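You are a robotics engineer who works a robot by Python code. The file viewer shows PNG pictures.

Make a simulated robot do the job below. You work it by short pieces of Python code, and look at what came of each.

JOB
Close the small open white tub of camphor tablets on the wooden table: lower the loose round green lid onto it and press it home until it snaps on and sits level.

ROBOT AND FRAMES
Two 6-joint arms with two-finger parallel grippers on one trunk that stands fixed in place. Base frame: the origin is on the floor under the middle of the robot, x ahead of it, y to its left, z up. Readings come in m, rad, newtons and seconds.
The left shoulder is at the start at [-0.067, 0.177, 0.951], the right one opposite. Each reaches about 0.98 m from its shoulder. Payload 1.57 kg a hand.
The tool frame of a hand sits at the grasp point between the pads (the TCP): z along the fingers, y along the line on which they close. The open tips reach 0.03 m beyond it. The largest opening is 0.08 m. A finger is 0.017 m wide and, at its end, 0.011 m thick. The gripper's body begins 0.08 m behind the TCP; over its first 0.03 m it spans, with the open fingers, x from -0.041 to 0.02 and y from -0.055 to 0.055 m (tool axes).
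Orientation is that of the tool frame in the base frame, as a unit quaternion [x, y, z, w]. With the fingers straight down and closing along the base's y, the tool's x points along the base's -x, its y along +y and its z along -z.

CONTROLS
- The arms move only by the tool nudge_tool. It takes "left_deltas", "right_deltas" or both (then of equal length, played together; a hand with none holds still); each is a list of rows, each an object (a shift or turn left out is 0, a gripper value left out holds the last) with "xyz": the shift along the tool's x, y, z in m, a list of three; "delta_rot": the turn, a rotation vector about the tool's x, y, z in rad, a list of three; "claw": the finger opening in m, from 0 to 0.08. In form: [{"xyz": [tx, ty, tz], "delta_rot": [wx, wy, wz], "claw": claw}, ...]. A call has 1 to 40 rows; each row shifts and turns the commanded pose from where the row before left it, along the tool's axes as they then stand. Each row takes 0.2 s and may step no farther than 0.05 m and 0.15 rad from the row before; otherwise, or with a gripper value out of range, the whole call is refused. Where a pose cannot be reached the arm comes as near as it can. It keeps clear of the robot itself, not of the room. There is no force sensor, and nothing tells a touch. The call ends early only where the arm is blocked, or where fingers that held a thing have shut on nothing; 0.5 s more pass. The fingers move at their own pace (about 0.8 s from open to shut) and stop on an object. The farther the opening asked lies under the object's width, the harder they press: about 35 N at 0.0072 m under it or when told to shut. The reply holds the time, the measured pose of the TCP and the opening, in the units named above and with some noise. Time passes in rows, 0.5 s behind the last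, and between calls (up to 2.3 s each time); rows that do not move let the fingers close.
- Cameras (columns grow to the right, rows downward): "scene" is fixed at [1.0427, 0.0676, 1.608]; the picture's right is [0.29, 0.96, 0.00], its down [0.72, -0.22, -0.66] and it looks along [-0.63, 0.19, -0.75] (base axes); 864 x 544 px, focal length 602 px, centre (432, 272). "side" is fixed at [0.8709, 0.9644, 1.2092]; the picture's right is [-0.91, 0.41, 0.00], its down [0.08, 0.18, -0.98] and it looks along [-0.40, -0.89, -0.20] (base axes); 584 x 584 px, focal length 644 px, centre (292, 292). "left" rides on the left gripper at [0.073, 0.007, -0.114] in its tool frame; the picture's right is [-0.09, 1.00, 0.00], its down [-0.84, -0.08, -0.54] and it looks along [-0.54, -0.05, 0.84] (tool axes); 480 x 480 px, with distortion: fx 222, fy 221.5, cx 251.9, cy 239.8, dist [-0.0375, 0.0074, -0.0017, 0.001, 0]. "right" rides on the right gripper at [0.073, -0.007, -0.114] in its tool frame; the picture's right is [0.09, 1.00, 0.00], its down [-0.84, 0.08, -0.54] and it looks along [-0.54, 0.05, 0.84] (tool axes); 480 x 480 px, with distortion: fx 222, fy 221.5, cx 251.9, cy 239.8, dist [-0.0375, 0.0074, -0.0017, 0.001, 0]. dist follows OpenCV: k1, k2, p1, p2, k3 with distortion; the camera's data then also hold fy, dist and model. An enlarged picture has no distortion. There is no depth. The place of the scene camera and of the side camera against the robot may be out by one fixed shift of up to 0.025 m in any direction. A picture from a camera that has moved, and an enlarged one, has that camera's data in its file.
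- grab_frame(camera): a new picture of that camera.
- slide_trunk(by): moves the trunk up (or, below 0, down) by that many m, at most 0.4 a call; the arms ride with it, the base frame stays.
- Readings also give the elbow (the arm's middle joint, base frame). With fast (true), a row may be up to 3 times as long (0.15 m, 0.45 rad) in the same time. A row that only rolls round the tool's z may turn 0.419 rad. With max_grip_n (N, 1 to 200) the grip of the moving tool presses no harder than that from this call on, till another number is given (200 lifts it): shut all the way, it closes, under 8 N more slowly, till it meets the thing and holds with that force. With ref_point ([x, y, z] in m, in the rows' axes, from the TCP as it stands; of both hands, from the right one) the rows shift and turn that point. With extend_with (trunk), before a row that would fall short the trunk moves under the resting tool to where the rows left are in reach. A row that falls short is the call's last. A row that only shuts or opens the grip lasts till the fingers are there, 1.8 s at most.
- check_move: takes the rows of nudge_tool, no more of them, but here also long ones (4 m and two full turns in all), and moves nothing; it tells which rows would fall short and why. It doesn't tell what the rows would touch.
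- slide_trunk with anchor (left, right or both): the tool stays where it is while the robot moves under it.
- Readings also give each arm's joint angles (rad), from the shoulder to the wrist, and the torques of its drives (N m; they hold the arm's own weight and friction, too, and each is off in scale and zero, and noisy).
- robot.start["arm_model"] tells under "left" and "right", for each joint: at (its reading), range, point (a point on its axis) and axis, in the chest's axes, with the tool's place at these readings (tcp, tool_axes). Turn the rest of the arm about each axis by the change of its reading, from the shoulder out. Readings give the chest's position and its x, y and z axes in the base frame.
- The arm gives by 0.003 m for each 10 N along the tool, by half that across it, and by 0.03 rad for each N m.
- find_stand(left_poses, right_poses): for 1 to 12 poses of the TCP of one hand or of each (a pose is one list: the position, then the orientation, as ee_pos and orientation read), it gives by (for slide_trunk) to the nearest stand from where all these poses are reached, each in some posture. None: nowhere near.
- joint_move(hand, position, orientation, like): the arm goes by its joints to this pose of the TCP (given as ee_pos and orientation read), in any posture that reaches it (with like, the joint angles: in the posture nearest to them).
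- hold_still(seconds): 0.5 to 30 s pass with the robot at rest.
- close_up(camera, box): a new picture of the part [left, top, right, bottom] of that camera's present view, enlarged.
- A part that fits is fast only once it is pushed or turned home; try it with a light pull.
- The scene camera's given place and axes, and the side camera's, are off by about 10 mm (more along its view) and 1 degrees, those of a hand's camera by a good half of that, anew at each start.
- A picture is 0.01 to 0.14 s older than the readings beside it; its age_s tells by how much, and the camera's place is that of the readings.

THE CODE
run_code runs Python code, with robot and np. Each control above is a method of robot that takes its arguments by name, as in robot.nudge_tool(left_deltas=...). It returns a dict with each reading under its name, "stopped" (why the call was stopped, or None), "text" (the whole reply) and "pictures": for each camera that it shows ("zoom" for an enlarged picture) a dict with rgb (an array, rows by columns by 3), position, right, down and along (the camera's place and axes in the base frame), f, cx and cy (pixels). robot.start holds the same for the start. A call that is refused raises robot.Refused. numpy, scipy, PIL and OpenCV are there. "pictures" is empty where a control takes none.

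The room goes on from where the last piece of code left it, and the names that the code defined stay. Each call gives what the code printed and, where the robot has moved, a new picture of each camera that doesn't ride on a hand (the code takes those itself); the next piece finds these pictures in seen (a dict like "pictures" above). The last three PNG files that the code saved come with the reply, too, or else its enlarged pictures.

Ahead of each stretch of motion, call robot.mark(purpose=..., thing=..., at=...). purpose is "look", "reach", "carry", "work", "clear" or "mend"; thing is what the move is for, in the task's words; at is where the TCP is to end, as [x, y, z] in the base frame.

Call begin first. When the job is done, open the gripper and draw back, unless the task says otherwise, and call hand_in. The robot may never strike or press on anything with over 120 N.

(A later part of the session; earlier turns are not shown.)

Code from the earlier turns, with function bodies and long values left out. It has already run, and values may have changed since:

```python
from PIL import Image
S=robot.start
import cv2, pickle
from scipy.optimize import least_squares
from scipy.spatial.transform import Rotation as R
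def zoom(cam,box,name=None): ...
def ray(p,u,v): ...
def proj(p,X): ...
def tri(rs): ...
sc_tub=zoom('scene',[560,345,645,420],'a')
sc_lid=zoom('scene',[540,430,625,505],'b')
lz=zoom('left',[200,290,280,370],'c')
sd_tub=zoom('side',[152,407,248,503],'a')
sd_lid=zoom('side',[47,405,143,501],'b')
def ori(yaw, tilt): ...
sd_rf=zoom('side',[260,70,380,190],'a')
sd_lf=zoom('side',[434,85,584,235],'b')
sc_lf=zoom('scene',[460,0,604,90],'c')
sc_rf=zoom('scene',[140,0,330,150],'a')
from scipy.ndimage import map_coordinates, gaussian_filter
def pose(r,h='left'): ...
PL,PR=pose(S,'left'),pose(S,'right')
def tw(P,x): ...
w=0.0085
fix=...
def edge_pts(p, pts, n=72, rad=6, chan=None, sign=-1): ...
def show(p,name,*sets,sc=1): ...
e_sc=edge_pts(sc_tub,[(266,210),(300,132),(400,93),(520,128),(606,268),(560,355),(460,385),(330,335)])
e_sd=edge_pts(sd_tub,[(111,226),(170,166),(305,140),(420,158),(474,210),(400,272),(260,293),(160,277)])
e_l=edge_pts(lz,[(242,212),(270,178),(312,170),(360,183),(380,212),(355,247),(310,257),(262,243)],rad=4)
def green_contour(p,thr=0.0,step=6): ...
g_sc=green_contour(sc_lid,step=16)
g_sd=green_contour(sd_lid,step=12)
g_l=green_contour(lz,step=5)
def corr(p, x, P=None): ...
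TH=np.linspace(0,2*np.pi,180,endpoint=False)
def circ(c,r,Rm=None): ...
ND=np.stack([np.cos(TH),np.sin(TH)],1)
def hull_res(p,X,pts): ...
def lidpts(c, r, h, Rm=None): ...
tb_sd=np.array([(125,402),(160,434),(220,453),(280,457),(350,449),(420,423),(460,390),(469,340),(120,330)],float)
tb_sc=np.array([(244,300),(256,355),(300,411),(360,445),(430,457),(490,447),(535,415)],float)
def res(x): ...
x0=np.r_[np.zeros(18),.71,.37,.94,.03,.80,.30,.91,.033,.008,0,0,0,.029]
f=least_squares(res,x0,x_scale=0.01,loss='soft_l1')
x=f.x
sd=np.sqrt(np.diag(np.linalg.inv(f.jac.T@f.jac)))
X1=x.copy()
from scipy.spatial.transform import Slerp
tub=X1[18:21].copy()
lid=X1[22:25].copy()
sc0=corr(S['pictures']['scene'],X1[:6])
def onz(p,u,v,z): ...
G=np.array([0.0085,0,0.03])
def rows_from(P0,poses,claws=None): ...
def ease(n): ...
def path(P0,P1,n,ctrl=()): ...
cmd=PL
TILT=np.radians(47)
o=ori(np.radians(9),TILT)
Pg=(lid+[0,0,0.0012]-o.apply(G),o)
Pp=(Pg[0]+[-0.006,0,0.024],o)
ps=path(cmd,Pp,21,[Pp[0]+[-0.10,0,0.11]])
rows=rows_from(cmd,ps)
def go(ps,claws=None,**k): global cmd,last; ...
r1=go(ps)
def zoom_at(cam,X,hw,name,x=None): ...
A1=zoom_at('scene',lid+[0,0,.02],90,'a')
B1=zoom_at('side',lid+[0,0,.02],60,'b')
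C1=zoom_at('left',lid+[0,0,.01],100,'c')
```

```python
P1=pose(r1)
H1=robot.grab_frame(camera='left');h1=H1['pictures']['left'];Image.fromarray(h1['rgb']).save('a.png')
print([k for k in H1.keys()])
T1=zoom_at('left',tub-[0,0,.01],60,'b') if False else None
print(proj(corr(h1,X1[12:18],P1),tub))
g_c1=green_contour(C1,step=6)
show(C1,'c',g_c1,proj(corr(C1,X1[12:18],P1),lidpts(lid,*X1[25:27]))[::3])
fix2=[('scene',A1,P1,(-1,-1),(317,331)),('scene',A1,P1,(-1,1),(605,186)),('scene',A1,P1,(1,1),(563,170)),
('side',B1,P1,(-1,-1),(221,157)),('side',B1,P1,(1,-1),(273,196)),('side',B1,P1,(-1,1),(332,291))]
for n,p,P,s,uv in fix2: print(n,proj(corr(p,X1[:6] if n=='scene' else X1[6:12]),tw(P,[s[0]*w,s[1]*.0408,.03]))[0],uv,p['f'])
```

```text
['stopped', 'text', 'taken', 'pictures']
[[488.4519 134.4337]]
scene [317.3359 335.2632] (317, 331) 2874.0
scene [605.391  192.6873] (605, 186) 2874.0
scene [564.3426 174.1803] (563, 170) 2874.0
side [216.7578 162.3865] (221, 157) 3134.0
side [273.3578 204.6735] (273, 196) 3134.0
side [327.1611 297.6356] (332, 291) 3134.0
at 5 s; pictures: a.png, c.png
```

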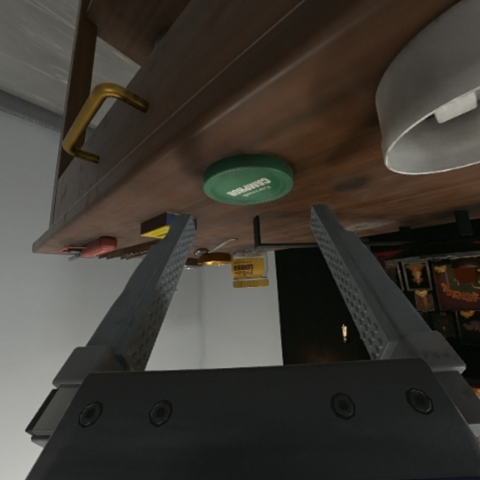

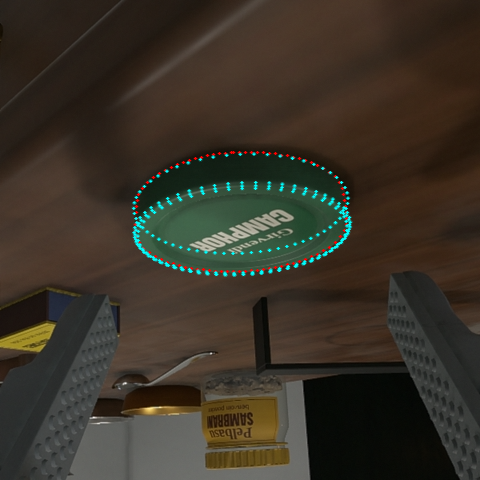

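```python
T1=zoom('left',[300,10,480,190],'a')
F1=zoom('left',[150,185,230,265],'b');F2=zoom('left',[280,180,360,260],'c')
for p in (F1,F2):
    print(proj(corr(p,X1[12:18],P1),[tw(P1,[s*w,t*.0408,.03]) for t in (-1,1) for s in (1,-1)]))
print(T1['position'],C1['position'],F1['position'],F2['position'],tw(P1,[0.073,0.007,-0.114]))
```

```text
[[244.1542 167.7624]
 [275.4601 296.4057]
 [971.7621 117.4929]
 [960.7448 251.2597]]
[[-532.2629  197.3791]
 [-500.9212  326.1693]
 [ 196.1755  147.0523]
 [ 185.1455  280.9717]]
[0.6465 0.2846 0.9861] [0.6465 0.2846 0.9861] [0.6465 0.2846 0.9861] [0.6465 0.2846 0.9861] [0.6457 0.2856 0.9858]
at 5 s; pictures: a.png, b.png, c.png
```

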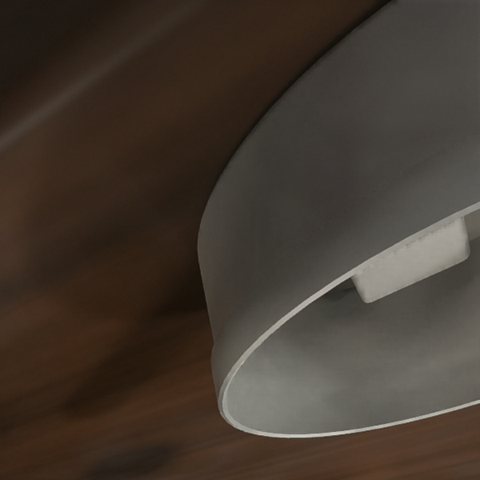

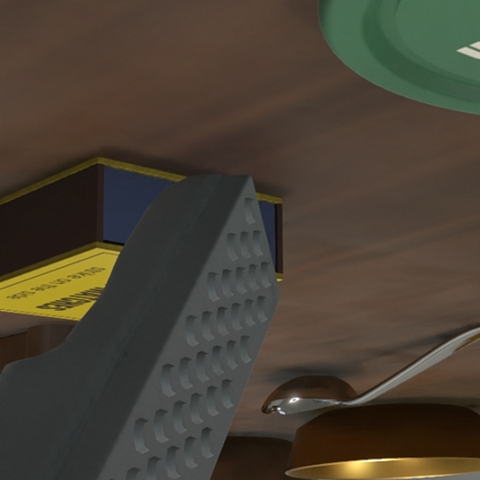

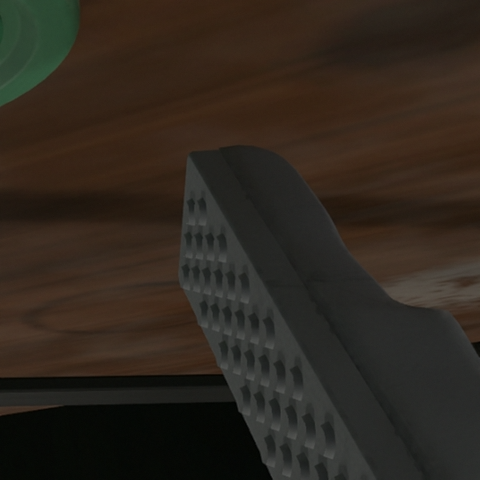

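```python
M_R=np.array([[-0.0923,0.9957,0],[-0.8364,-0.0777,-0.5426],[-0.5403,-0.0498,0.84]]);M_R=R.from_matrix(M_R.T);M_t=np.array([0.0728,0.0067,-0.1144])
def handcam(p,P,m):
    q=dict(p);Rm=(P[1]*R.from_rotvec(m[3:6])*M_R).as_matrix()
    q['position']=tw(P,M_t+m[:3]);q['right'],q['down'],q['along']=Rm[:,0],Rm[:,1],Rm[:,2];return q
stops=[PL,PR,P1]
FP=[('scene',sc_lf,0,(-1,-1),(219,403)),('scene',sc_lf,0,(-1,1),(540,350)),('scene',sc_lf,0,(1,1),(521,316)),
('scene',sc_rf,1,(-1,-1),(347,499)),('scene',sc_rf,1,(-1,1),(614,453)),
('side',sd_rf,1,(-1,-1),(198,521)),('side',sd_rf,1,(1,-1),(242,522)),('side',sd_rf,1,(-1,1),(306,526)),
('side',sd_lf,0,(-1,-1),(332,519)),('side',sd_lf,0,(1,-1),(373,517)),('side',sd_lf,0,(-1,1),(547,543)),
('left',F1,2,(1,-1),(250,176)),('left',F1,2,(-1,-1),(279,298)),('left',F2,2,(1,1),(189,153)),('left',F2,2,(-1,1),(179,281))]+[(n,p,2,s,uv) for n,p,_,s,uv in fix2]
e_t1=np.array([(220,402),(226,421),(250,433),(300,438),(360,432),(420,420),(470,406),(232,371),(265,335),(310,299),(360,265),(420,231),(470,206)],float)
TUB=[('scene',sc_tub,0,e_sc,2),('side',sd_tub,0,e_sd,2),('left',lz,0,e_l,2),('left',T1,2,e_t1,2)]
LID=[('scene',sc_lid,0,g_sc,3),('side',sd_lid,0,g_sd,3),('left',lz,0,g_l,3),('left',C1,2,g_c1,3)]
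def truepose(x,i):
    d=x[40+6*i:46+6*i];return stops[i][0]+d[:3],R.from_rotvec(d[3:])*stops[i][1]
def cam(x,n,p,i):
    return corr(p,x[:6]) if n=='scene' else corr(p,x[6:12]) if n=='side' else handcam(p,truepose(x,i),x[12:18])
HELD=[]
def res2(x):
    tub=x[18:21];rt=x[21];lid=x[22:25];rl,hl=x[25:27];sh=x[27:30];rb=x[30];g,ww,tz=x[31:34]
    r=[]
    for n,p,i,s,uv in FP: r+=list((proj(cam(x,n,p,i),tw(truepose(x,i),[s[0]*ww,s[1]*g,tz]))[0]-uv)/2)
    for n,p,i,e,s in TUB: r+=list(hull_res(cam(x,n,p,i),circ(tub,rt),e)/s)
    for n,p,i,e,s in LID: r+=list(hull_res(cam(x,n,p,i),lidpts(lid,rl,hl),e)/s)
    for n,p,i,e,s in HELD:
        c,Rm=heldpose(x[34:39],truepose(x,i)); r+=list(hull_res(cam(x,n,p,i),lidpts(c,rl,hl,Rm),e)/s)
    for n,p,e in (('scene',sc_tub,tb_sc),('side',sd_tub,tb_sd)): r+=list(hull_res(cam(x,n,p,0),np.vstack([circ(tub,rb),circ([tub[0],tub[1],lid[2]+0.0005],rb)]),e)/3)
    r+=list((x[0:3]-sh)/.01)+list((x[6:9]-sh)/.01)+list(sh/.015)+list(x[3:6]/.015)+list(x[9:12]/.015)+list(x[12:15]/.005)+list(x[15:18]/.009)
    r+=[(g-.0405)/.0006,(ww-.0085)/.0003,(tz-.03)/.0004]+list(x[34:40]/.05)
    for i in range(len(stops)): r+=list(x[40+6*i:43+6*i]/.0004)+list(x[43+6*i:46+6*i]/.0015)
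    return np.array(r)
def solve(xp):
    x0=np.zeros(40+6*len(stops));x0[:len(xp)]=xp
    f=least_squares(res2,x0,x_scale=0.01,loss='soft_l1');x=f.x
    sd=np.sqrt(np.diag(np.linalg.inv(f.jac.T@f.jac)))
    for nm,s in (('scene',slice(0,6)),('side',slice(6,12)),('left',slice(12,18)),('tub',slice(18,22)),('lid',slice(22,27)),('fing',slice(31,34)),('held',slice(34,39))): print(nm,x[s],sd[s])
    print(x[40:].reshape(-1,6));print((f.fun[:2*len(FP)]*2).round(1),f.cost)
    return x
X2=solve(np.r_[X1,.0405,.0085,.03])
Pt=truepose(X2,2);print('corner rel lid',tw(Pt,[X2[32],0,X2[33]])-X2[22:25])
```

```text
scene [-0.0164 -0.0139 -0.0101 -0.002  -0.0053  0.0088] [0.002  0.0021 0.0016 0.0022 0.0027 0.002 ]
side [-0.0041 -0.0167  0.      0.0024  0.0088  0.0095] [0.0012 0.001  0.0011 0.0014 0.0012 0.0015]
left [-0.0013 -0.0026  0.0076 -0.0094  0.0037 -0.0185] [0.0003 0.0004 0.0006 0.0025 0.0017 0.0016]
tub [0.7087 0.3713 0.9378 0.029 ] [0.0004 0.0004 0.0005 0.    ]
lid [0.8012 0.3016 0.909  0.0319 0.0085] [0.0005 0.0004 0.0005 0.0001 0.0002]
fing [0.0408 0.0082 0.03  ] [0.0001 0.0001 0.0004]
held [ 0.  0.  0. -0.  0.] [0.05 0.05 0.05 0.05 0.05]
[[ 0.      0.0002 -0.0001  0.0005  0.0002  0.    ]
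 [ 0.     -0.0001  0.      0.0002 -0.     -0.    ]
 [-0.     -0.0001  0.0001 -0.0004 -0.0002  0.0006]]
[ 0.3 -0.6  1.2  0.2 -7.3  0.   2.1 -0.7 -0.7  0.7 -0.  -0.3 -0.1 -1.3  0.3  1.3 -0.4 -0.7  0.  -0.2 -1.  -0.2 -0.8 -0.7  0.  -1.2  0.4  0.5  0.6
 -0.9  0.3 -0.8 -0.5  1.5  2.  -0.  -1.1 -1.5  1.1  0.3 -1.5 -1.3] 26.33664464541431
corner rel lid [-0.0068  0.0001  0.026 ]
at 5 s; pictures: none, as the robot has not moved
```

```python
tub=X2[18:21].copy();lid=X2[22:25].copy()
Pg=(cmd[0]+[0.0066,-0.0001,-0.0246],cmd[1])
robot.mark(purpose='reach',thing='green lid',at=[float(v) for v in Pg[0]])
r2=go(path(cmd,Pg,5),claws=[.078,.076,.074,.072,.072])
A2=zoom_at('scene',lid+[0,0,.005],72,'a',X2);B2=zoom_at('side',lid+[0,0,.005],50,'b',X2);C2=zoom_at('left',lid+[0,0,.005],75,'c',X2)
P2=pose(r2);print('corner rel lid',tw(P2,[X2[32],0,X2[33]])-lid)
```

```text
stopped None t 6.2 pos [0.7859 0.3006 0.9379] err mm [ 0.3834  1.5729 -0.0437] rot err [-0.0025  0.0006 -0.0009] open 0.0709
q [0.148, 0.822, 0.0, 1.513, 0.021, 0.586, 0.01] tau [0.87, -26.58, 0.31, -10.14, -0.01, -0.7, -0.11] chest [-0.0961, 0.0003, 0.9574]
corner rel lid [0.0008 0.0015 0.0024]
at 6 s; pictures: scene, side, a.png, b.png, c.png
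```

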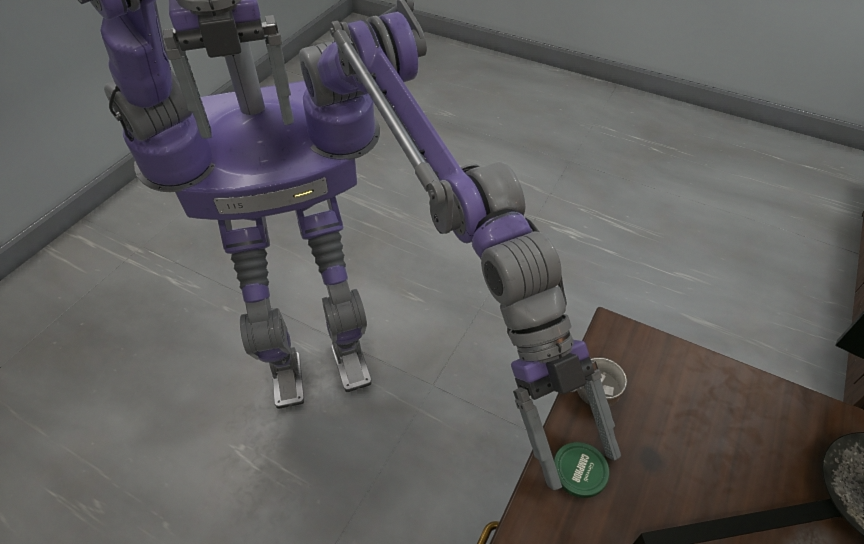

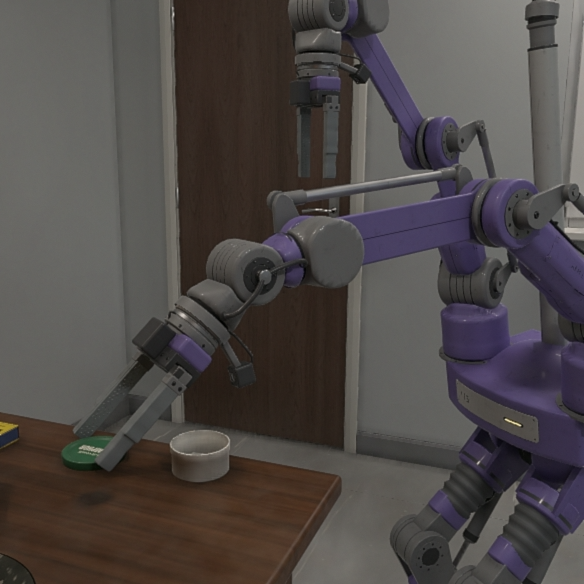

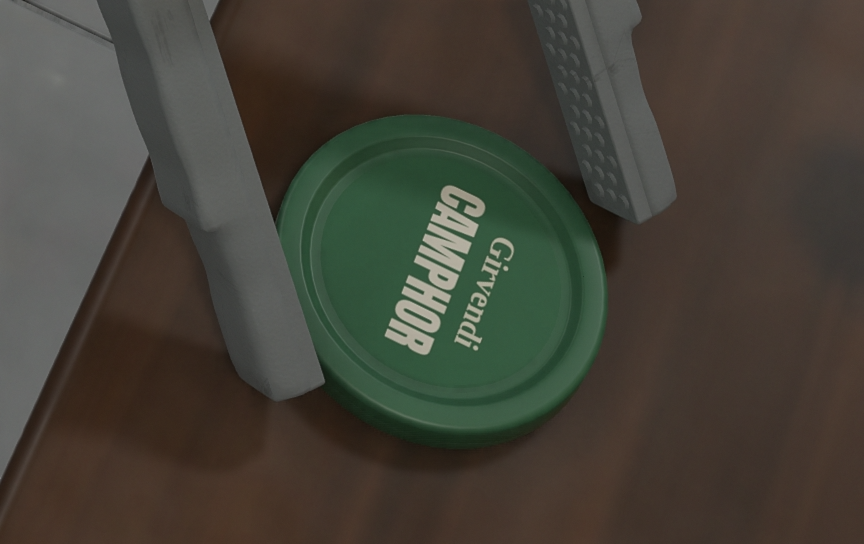

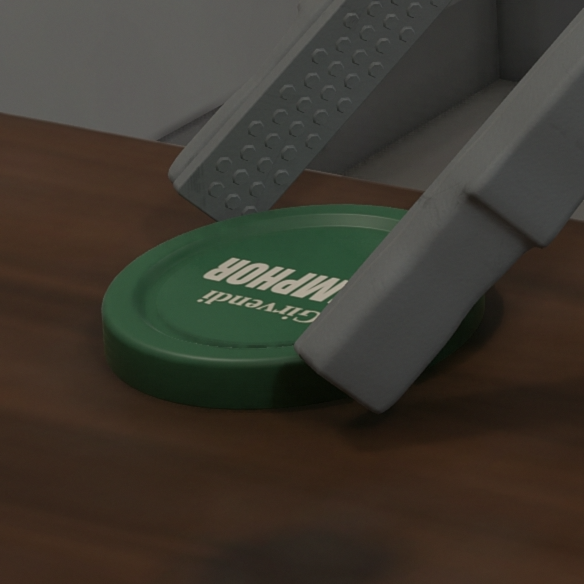

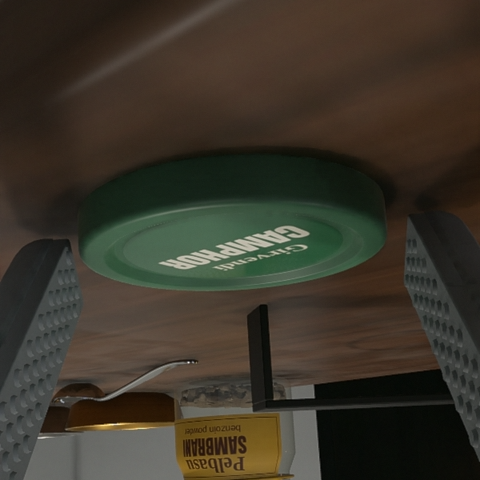

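```python
g_c2=green_contour(C2,step=8)
def fitpose(P,op,fps,lids=(),tubs=(),x=None):
    x=X2 if x is None else x
    def rs(d):
        Q=(P[0]+d[:3],R.from_rotvec(d[3:6])*P[1]);r=list(d[:3]/.001)+list(d[3:6]/.0015)+[d[6]/.001]
        cm=lambda n,p: corr(p,x[:6]) if n=='scene' else corr(p,x[6:12]) if n=='side' else handcam(p,Q,x[12:18])
        for n,p,s,uv in fps: r+=list((proj(cm(n,p),tw(Q,[s[0]*x[32],s[1]*(op/2+.0008+d[6]),x[33]]))[0]-uv)/2)
        for n,p,e in lids: r+=list(hull_res(cm(n,p),lidpts(x[22:25],*x[25:27]),e)/3)
        for n,p,e in tubs: r+=list(hull_res(cm(n,p),circ(x[18:21],x[21]),e)/2)
        return r
    f=least_squares(rs,np.zeros(7),x_scale=.001,loss='soft_l1');d=f.x;print(d,f.cost,(f.fun[7:7+2*len(fps)]*2).round(1))
    return (P[0]+d[:3],R.from_rotvec(d[3:6])*P[1])
Q2=fitpose(P2,.072,[('scene',A2,(-1,-1),(325,384)),('scene',A2,(-1,1),(639,224)),('scene',A2,(1,1),(590,202)),('side',B2,(-1,-1),(178,190)),('side',B2,(-1,1),(294,346)),('left',C2,(1,-1),(69,240)),('left',C2,(1,1),(408,215))],[('left',C2,g_c2)])
Ry=R.from_euler('z',np.radians(9))
for s in (-1,0,1): print('corner rel lid (along, lateral, up)',Ry.inv().apply(tw(Q2,[X2[32],s*.036,X2[33]])-lid))
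print(Q2[0]-cmd[0])
```

```text
[-0.0012 -0.0005  0.0001 -0.0001  0.0005  0.0001 -0.0005] 9.433679032571797 [ 0.4 -2.2 -0.  -0.1  1.  -1.7 -0.8 -1.1 -2.1 -2.2 -0.5 -0.7  0.3 -0.1]
corner rel lid (along, lateral, up) [-0.0003 -0.0349  0.0026]
corner rel lid (along, lateral, up) [-0.0002  0.0011  0.0025]
corner rel lid (along, lateral, up) [-0.0002  0.0371  0.0024]
[-0.0008  0.0011  0.    ]
at 6 s; pictures: none, as the robot has not moved
```

```python
Pg=(cmd[0]+Ry.apply([0.0003,-0.0009,-0.0013]),cmd[1])
robot.mark(purpose='reach',thing='green lid',at=[float(v) for v in Pg[0]])
r3=go([Pg,Pg,Pg],claws=[None,.054,None])
A3=zoom_at('scene',lid+[0,0,.005],72,'a',X2);B3=zoom_at('side',lid+[0,0,.005],50,'b',X2);C3=zoom_at('left',lid+[0,0,.005],75,'c',X2)
P3=pose(r3);print('corner rel lid',tw(P3,[X2[32],0,X2[33]])-lid)
```

```text
stopped None t 7.1 pos [0.7852 0.2981 0.9355] err mm [-0.7537 -0.0851 -1.1437] rot err [-0.0025  0.0006 -0.0009] open 0.0644
q [0.147, 0.822, 0.0, 1.52, 0.019, 0.585, 0.014] tau [0.95, -25.8, 0.18, -9.75, 0.01, -0.58, -0.11] chest [-0.0961, 0.0003, 0.9574]
corner rel lid [ 0.0001 -0.001   0.    ]
at 7 s; pictures: scene, side, a.png, b.png, c.png
```

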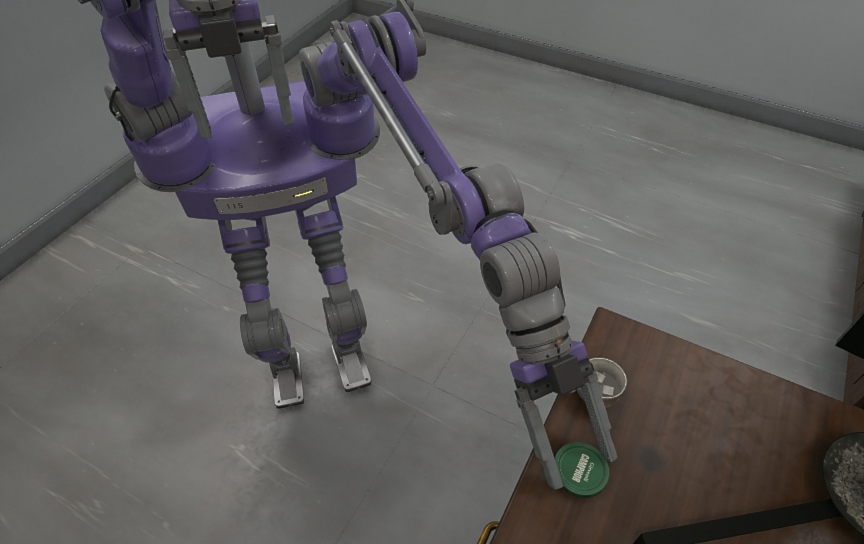

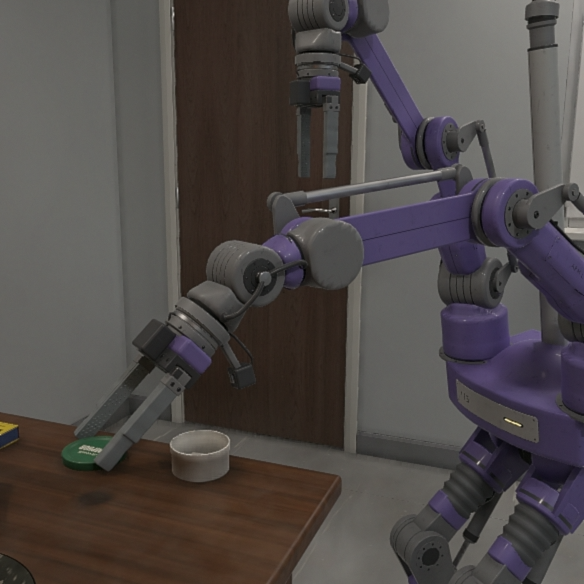

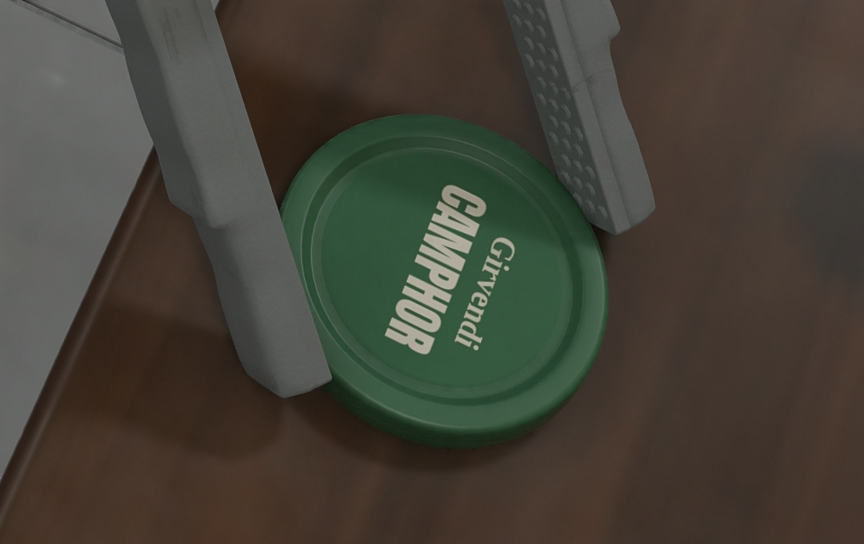

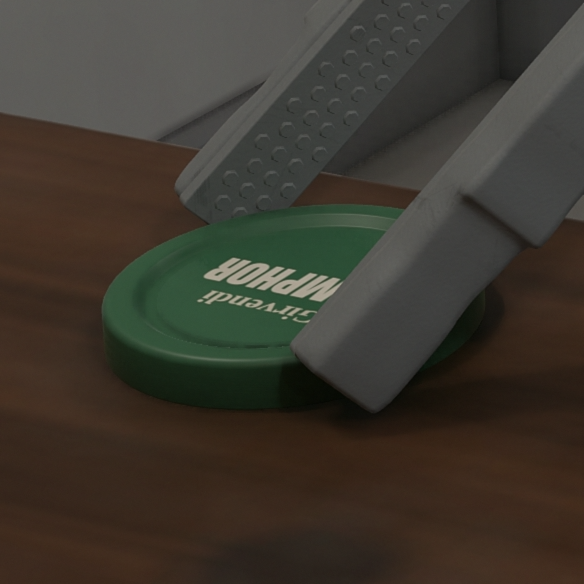

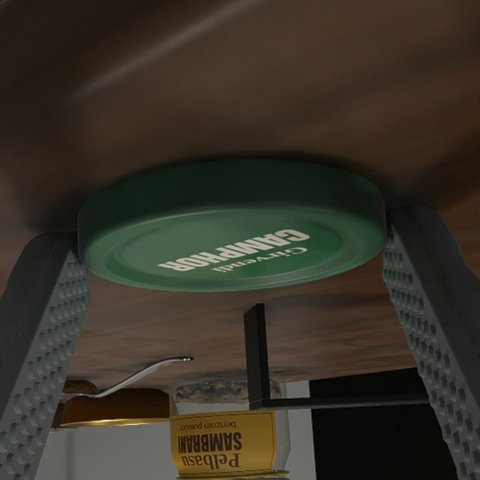

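```python
Lt=cmd[1].inv().apply(lid-cmd[0])   # lid bottom centre in the commanded tool frame
o2=ori(np.radians(14),TILT)
Ph=(tub+[0,0,0.008]-o2.apply(Lt),o2)
ps=path(cmd,Ph,13,[cmd[0]+[0,0,0.065],Ph[0]+[0.008,-0.006,0.04]])
for P in ps:
    c=tw(P,Lt);print(round(np.linalg.norm((c-tub)[:2]),4),round(c[2]-tub[2],4))
print(robot.check_move(left_deltas=rows_from(cmd,ps))['text'])
robot.mark(purpose='carry',thing='green lid',at=[float(v) for v in Ph[0]-[0,0,0.008]])
r4=go(ps)
A4=zoom_at('scene',tub,72,'a',X2);B4=zoom_at('side',tub,50,'b',X2);C4=zoom_at('left',tub-[0,0,.003],75,'c',X2)
P4=pose(r4)
```

```text
0.1158 -0.026
0.1148 -0.0182
0.1112 -0.0068
0.103 0.0059
0.0895 0.0176
0.0716 0.0262
0.0517 0.0306
0.0329 0.0305
0.018 0.0267
0.008 0.0206
0.0027 0.0144
0.0005 0.0097
0.0 0.008
every row is in reach
stopped None t 10.1 pos [0.6942 0.3683 0.9715] err mm [ 0.4413  1.7309 -1.9422] rot err [ 0.0035  0.0043 -0.0021] open 0.0644
q [0.264, 0.525, 0.0, 1.651, 0.077, 0.592, -0.045] tau [1.03, -21.79, 0.61, -10.24, -0.06, -0.7, -0.04] chest [-0.0961, 0.0003, 0.9574]
at 10 s; pictures: scene, side, a.png, b.png, c.png
```

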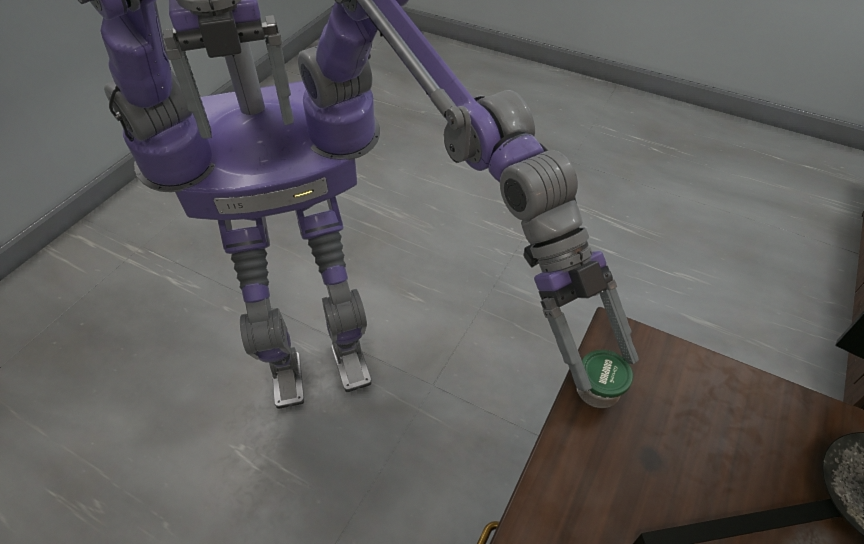

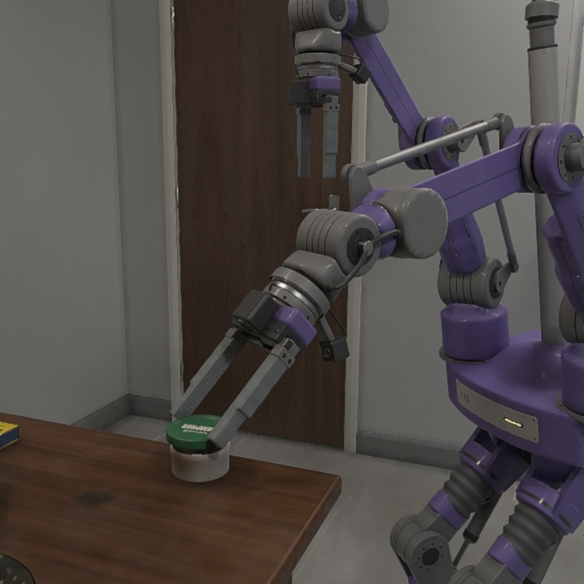

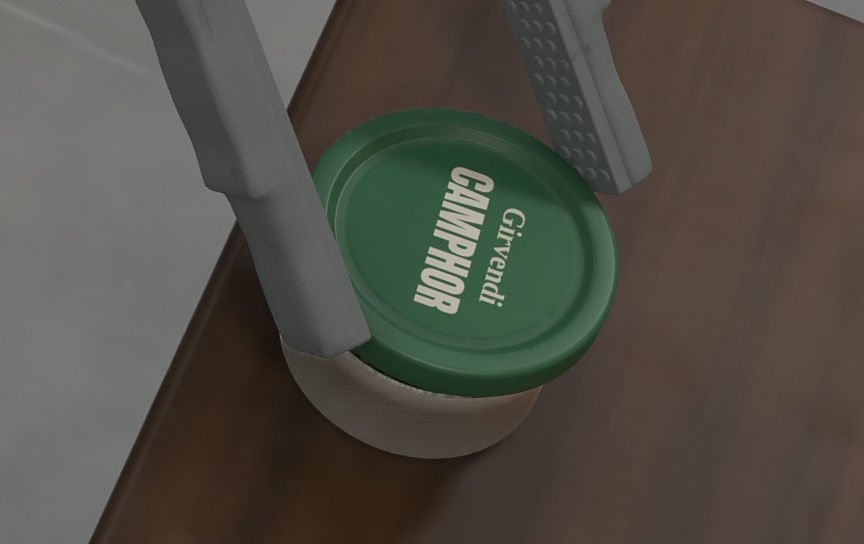

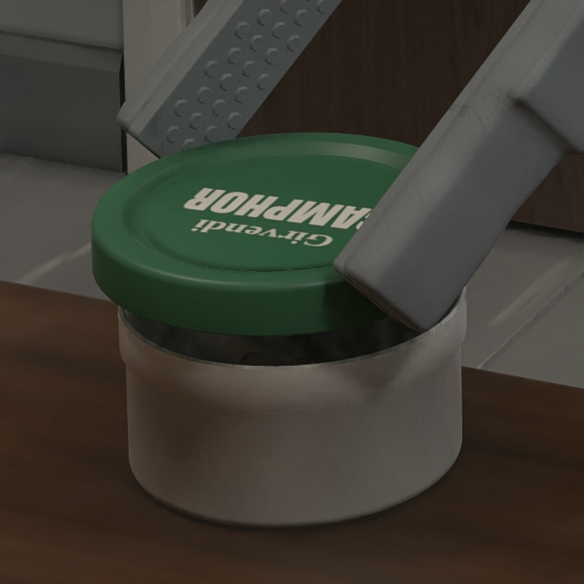

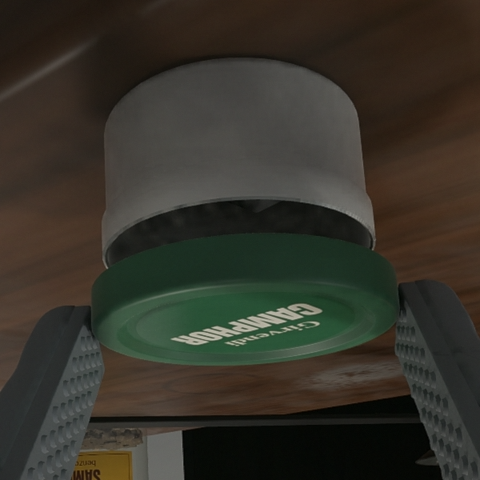

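```python
Ry=R.from_euler('z',np.radians(14))
rt,rb,rl,hl=X2[21],X2[30],X2[25],X2[26];zt=X2[24];HT=tub[2]-zt
def tubpts(c): return np.vstack([circ(c,rb),circ(c-[0,0,HT-0.0005],rb)])
def fitlid(A,B,C,P,c0,tubC=None,rimC=None,draw=True):
    x=X2;E=[green_contour(A,step=8),green_contour(B,step=8),green_contour(C,step=6)]
    def cams(d):
        Q=(P[0]+d[5:8],R.from_rotvec(d[8:11])*P[1]);return [corr(A,x[:6]),corr(B,x[6:12]),handcam(C,Q,x[12:18])]
    def lp(d): return lidpts(c0+d[:3],rl,hl,R.from_rotvec([d[3],d[4],0]))
    def rs(d,E):
        cs=cams(d);r=list(d[5:8]/.001)+list(d[8:11]/.002)
        for p,e in zip(cs,E): r+=list(hull_res(p,lp(d),e)/2)
        if tubC is not None: r+=list(hull_res(cs[2],tubpts(tub),np.array(tubC,float))/.7)
        if rimC is not None: r+=list(hull_res(cs[2],circ(tub,rt),np.array(rimC,float))/.7)
        return np.array(r)
    d=np.zeros(11);Ek=E
    for thr in (6,3,2):
        d=least_squares(rs,d,args=(Ek,),x_scale=.001,loss='cauchy').x
        Ek=[e[np.abs(hull_res(p,lp(d),e))<thr] for p,e in zip(cams(d),E)]
    f=least_squares(rs,d,args=(Ek,),x_scale=.001,loss='cauchy');d=f.x
    print('kept',[(len(a),len(b)) for a,b in zip(Ek,E)],'cost',f.cost,'hand d',d[5:])
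    print('lid bottom rel rim (along,lat,up) mm',Ry.inv().apply(c0+d[:3]-tub)*1000,'tilt deg (roll,pitch)',np.degrees(Ry.inv().apply([d[3],d[4],0])))
    if draw:
        for p,e,n in zip(cams(d),Ek,'abc'): show(p,n,e,proj(p,lp(d))[::4],proj(p,np.vstack([circ(tub,rt),circ(tub-[0,0,HT-.0005],rb)]))[::4])
    return c0+d[:3],np.array([d[3],d[4],0]),(P[0]+d[5:8],R.from_rotvec(d[8:11])*P[1])
c4,t4,Q4=fitlid(A4,B4,C4,P4,tub+[0,0,.007],[(104,140),(105,190),(115,103),(160,71),(230,57),(300,68),(345,92),(361,140),(364,180)],[(104,256),(125,229),(180,205),(240,199),(300,203),(350,217),(375,240)])
print(Q4[0]-cmd[0])
```

```text
kept [(81, 109), (87, 135), (109, 121)] cost 33.17328713711567 hand d [-0.0012 -0.0002  0.0015 -0.0095  0.0071 -0.    ]
lid bottom rel rim (along,lat,up) mm [1.1539 0.4706 7.8156] tilt deg (roll,pitch) [0.0409 0.3507 0.    ]
[-0.0008  0.0015 -0.0004]
at 10 s; pictures: a.png, b.png, c.png
```

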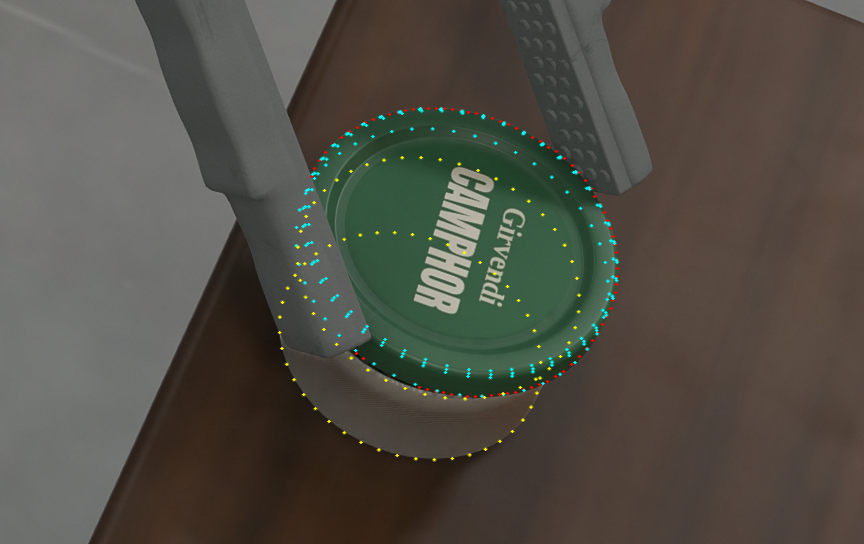

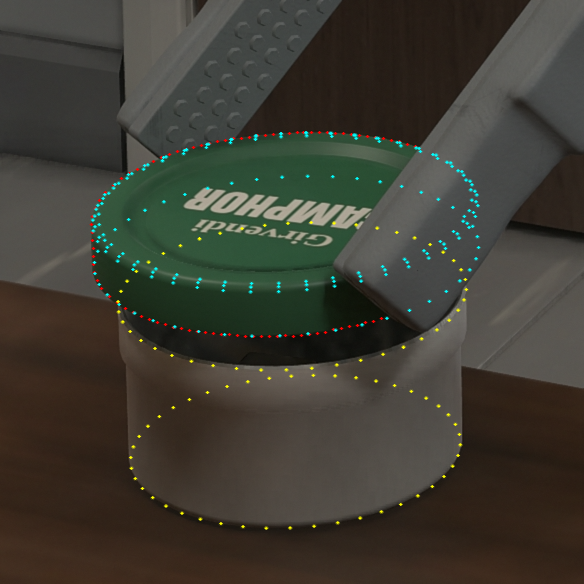

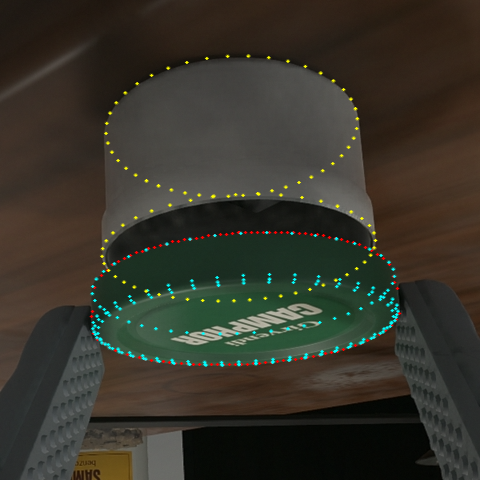

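```python
c4b,t4b,Q4b=fitlid(A4,B4,C4,P4,tub+[0,0,.007],draw=False)
print(Q4b[0]-cmd[0])
# automatic tub outline in the hand camera
def refine_hull(p,pc,X,sel,rad=5):
    uv=proj(pc,X);g=gaussian_filter(p['rgb'][...,2].astype(float),.7);out=[]
    for n in ND[::3]:
        if not sel(n): continue
        q=uv[np.argmax(uv@n)];s=np.arange(-rad,rad+.01,.25);Pn=q+s[:,None]*n
        v=map_coordinates(g,[Pn[:,1],Pn[:,0]],order=3);out.append(Pn[np.argmin(np.gradient(v))])
    return np.array(out)
eb=refine_hull(C4,handcam(C4,Q4,X2[12:18]),tubpts(tub),lambda n:n[1]<-0.1)
c4c,t4c,Q4c=fitlid(A4,B4,C4,P4,tub+[0,0,.007],eb,draw=False)
show(C4,'c',eb,proj(handcam(C4,Q4c,X2[12:18]),circ(tub,rt))[::3],sc=2)
```

```text
kept [(83, 109), (87, 135), (109, 121)] cost 16.602355548155245 hand d [-0.0006 -0.0002  0.0014 -0.0083  0.0062 -0.    ]
lid bottom rel rim (along,lat,up) mm [1.1853 0.4547 7.8496] tilt deg (roll,pitch) [0.0973 0.4345 0.    ]
[-0.0002  0.0015 -0.0006]
kept [(80, 109), (87, 135), (112, 121)] cost 25.973770501443088 hand d [-0.0018 -0.0004  0.0018 -0.011   0.0089 -0.0001]
lid bottom rel rim (along,lat,up) mm [1.142  0.4588 7.7968] tilt deg (roll,pitch) [0.0005 0.3072 0.    ]
at 10 s; pictures: c.png
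```

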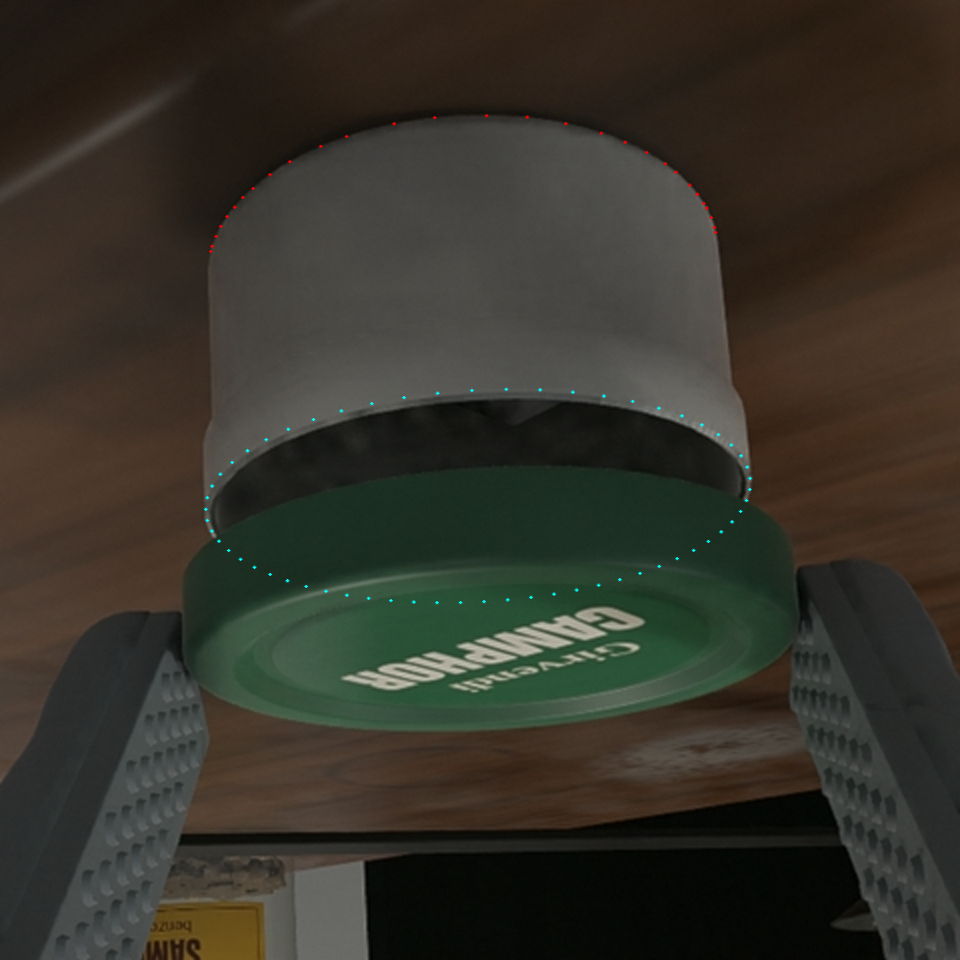

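```python
def lidmove(P,d,rv=(0,0,0)):
    c=tw(P,Lt)+Ry.apply(d);r=R.from_rotvec(Ry.apply(rv))*P[1];return (c-r.apply(Lt),r)
Pa=lidmove(cmd,[-0.00115,-0.00046,0],[0,-np.radians(.35),0])
ps=[(Pa[0]-[0,0,dz],Pa[1]) for dz in (.0015,.004,.0065,.0085,.0102,.0115,.0122)]
robot.mark(purpose='carry',thing='green lid',at=[float(v) for v in ps[-1][0]])
r5=go(ps)
def look():
    return zoom_at('scene',tub,72,'a',X2),zoom_at('side',tub,50,'b',X2),zoom_at('left',tub-[0,0,.008],75,'c',X2)
A5,B5,C5=look();P5=pose(r5)
c5,t5,Q5=fitlid(A5,B5,C5,P5,tub+[0,0,-.003],draw=False)
```

```text
stopped None t 12.0 pos [0.6927 0.3655 0.9611] err mm [ 0.1093 -0.3038 -0.0462] rot err [-0.0017  0.0008  0.0089] open 0.0644
q [0.258, 0.527, 0.0, 1.693, 0.065, 0.581, -0.023] tau [1.14, -22.28, 0.37, -8.89, 0.04, -0.34, -0.09] chest [-0.096, 0.0003, 0.9574]
kept [(87, 108), (86, 122), (111, 119)] cost 12.70892577822071 hand d [-0.0008  0.0005  0.0002 -0.0016  0.0007  0.0001]
lid bottom rel rim (along,lat,up) mm [ 0.0378 -0.9928 -3.5922] tilt deg (roll,pitch) [0.1902 1.4603 0.    ]
at 12 s; pictures: scene, side, a.png, b.png, c.png
```

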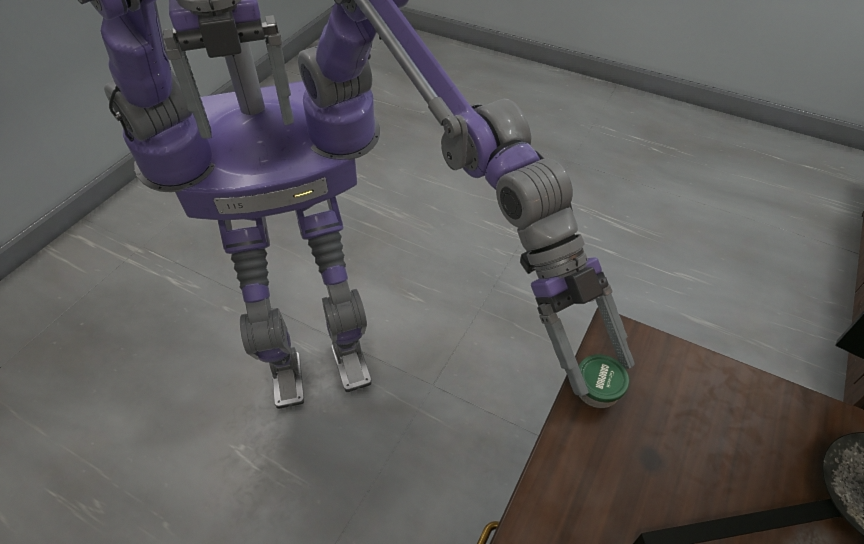

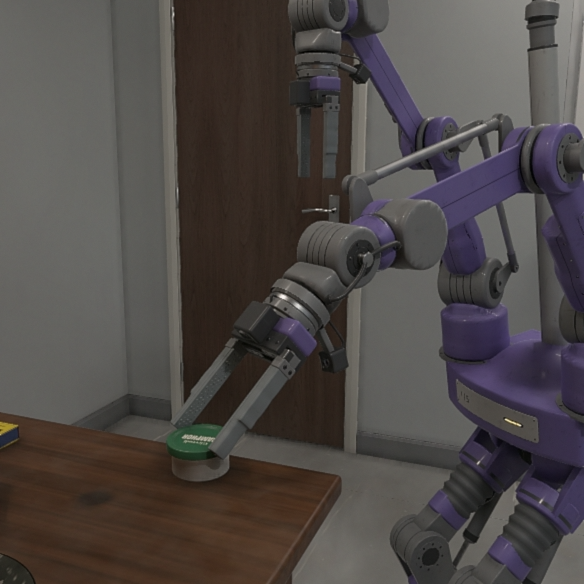

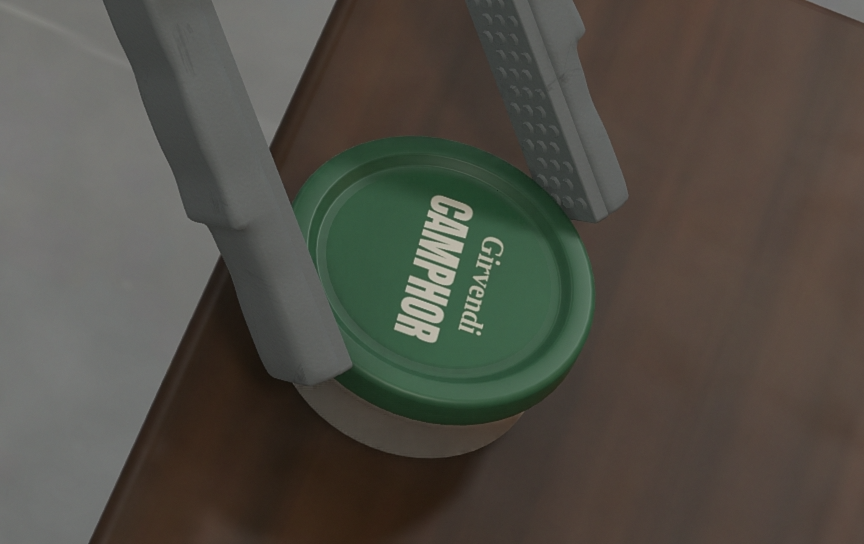

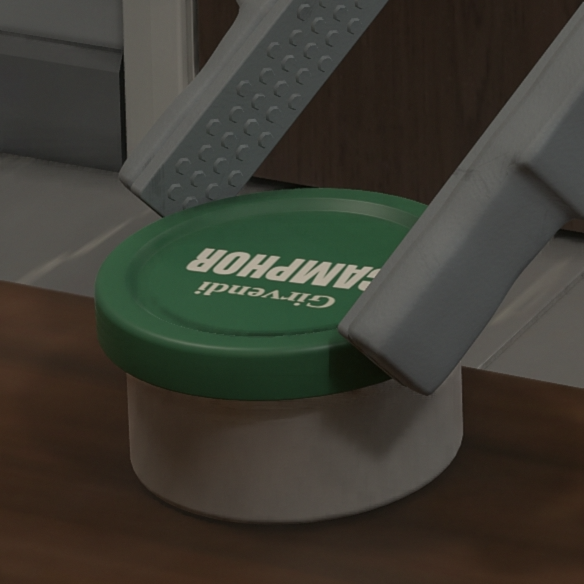

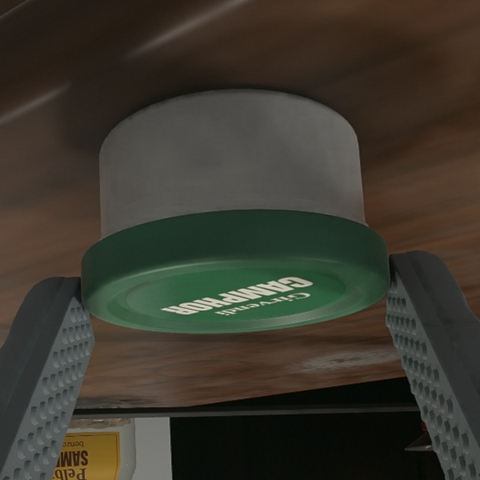

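```python
def tub_edges(p,pc,c,sel,rad=8):
    uv=proj(pc,tubpts(c));g=gaussian_filter(np.log(p['rgb'][...,2].astype(float)+5),1.0);out=[]
    for n in ND[::2]:
        if not sel(n): continue
        q=uv[np.argmax(uv@n)];s=np.arange(-rad,rad+.01,.25);Pn=q+s[:,None]*n
        v=map_coordinates(g,[Pn[:,1],Pn[:,0]],order=3);out.append(Pn[np.argmin(np.gradient(v))])
    return np.array(out)
def fittub(A,B,c0,draw=False,free_z=False):
    ca,cb=corr(A,X2[:6]),corr(B,X2[6:12])
    ea=tub_edges(A,ca,c0,lambda n:n[1]>0.7);eb=tub_edges(B,cb,c0,lambda n:n[1]>0.05)
    ce=lambda d:c0+[d[0],d[1],d[2] if free_z else 0]
    f=least_squares(lambda d:np.r_[hull_res(ca,tubpts(ce(d)),ea),hull_res(cb,tubpts(ce(d)),eb),d[2]],np.zeros(3),x_scale=.001,loss='soft_l1')
    if draw: show(A,'a',ea);show(B,'b',eb)
    return ce(f.x)
tb4=fittub(A4,B4,tub);tb5=fittub(A5,B5,tub,True)
print(Ry.inv().apply(tb4-tub)*1000,Ry.inv().apply(tb5-tb4)*1000)
print('lid rel tub now',Ry.inv().apply(c5-(tub+tb5-tb4))*1000)
print(Ry.inv().apply(fittub(A5,B5,tub,free_z=True)-fittub(A4,B4,tub,free_z=True))*1000)
```

```text
[-0.243  -0.2531  0.    ] [-0.6518 -1.1951  0.    ]
lid rel tub now [ 0.6896  0.2022 -3.5922]
[-0.5019 -0.9049  0.2036]
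at 12 s; pictures: a.png, b.png
```

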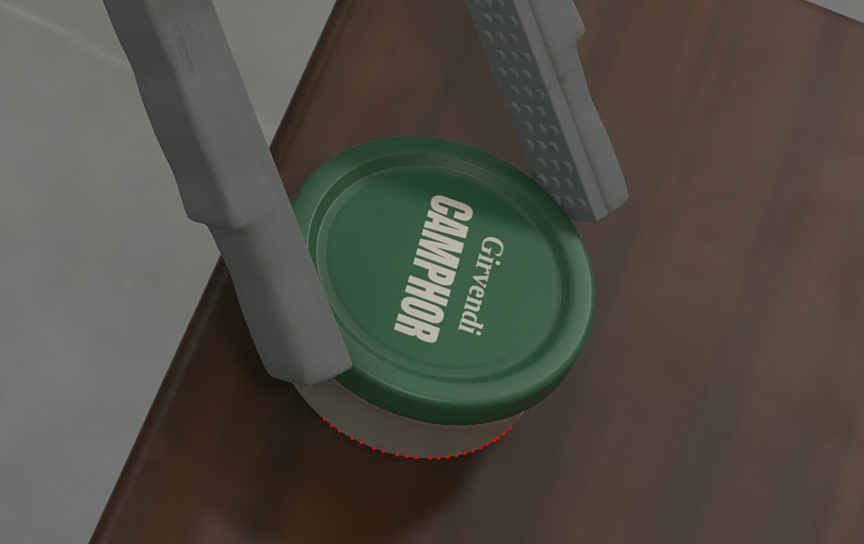

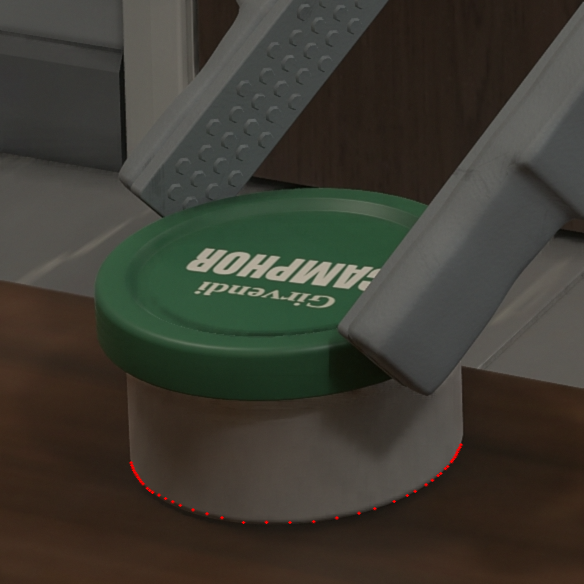

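```python
Pb=lidmove(cmd,[-0.0003,0,-0.007],[0,-np.radians(.4),0])
robot.mark(purpose='work',thing='green lid',at=[float(v) for v in Pb[0]])
r6=go(path(cmd,Pb,6))
A6,B6,C6=look();P6=pose(r6)
c6,t6,Q6=fitlid(A6,B6,C6,P6,tub+[0,0,-.005],draw=False)
print('tub shift',Ry.inv().apply(fittub(A6,B6,tb5)-tb4)*1000)
print('dtau',np.array(r6['left_joint torques'])-r4['left_joint torques'])
```

```text
stopped None t 13.4 pos [0.6903 0.366  0.9588] err mm [-1.8135  0.3152  4.7649] rot err [ 0.0045 -0.0105 -0.004 ] open 0.0644
q [0.26, 0.524, 0.0, 1.716, 0.073, 0.564, -0.04] tau [0.89, -20.03, 0.66, -6.07, 0.11, 2.06, -0.19] chest [-0.097, -0.0, 0.9566]
kept [(87, 108), (88, 138), (112, 118)] cost 15.969492078093104 hand d [-0.0002 -0.0003  0.001  -0.0022  0.0136 -0.    ]
lid bottom rel rim (along,lat,up) mm [-0.7556 -0.9321 -5.1281] tilt deg (roll,pitch) [0.496  0.7683 0.    ]
tub shift [-0.5847 -0.7277  0.    ]
dtau [-0.14  1.76  0.05  4.17  0.17  2.76 -0.15]
at 13 s; pictures: scene, side, a.png, b.png, c.png
```

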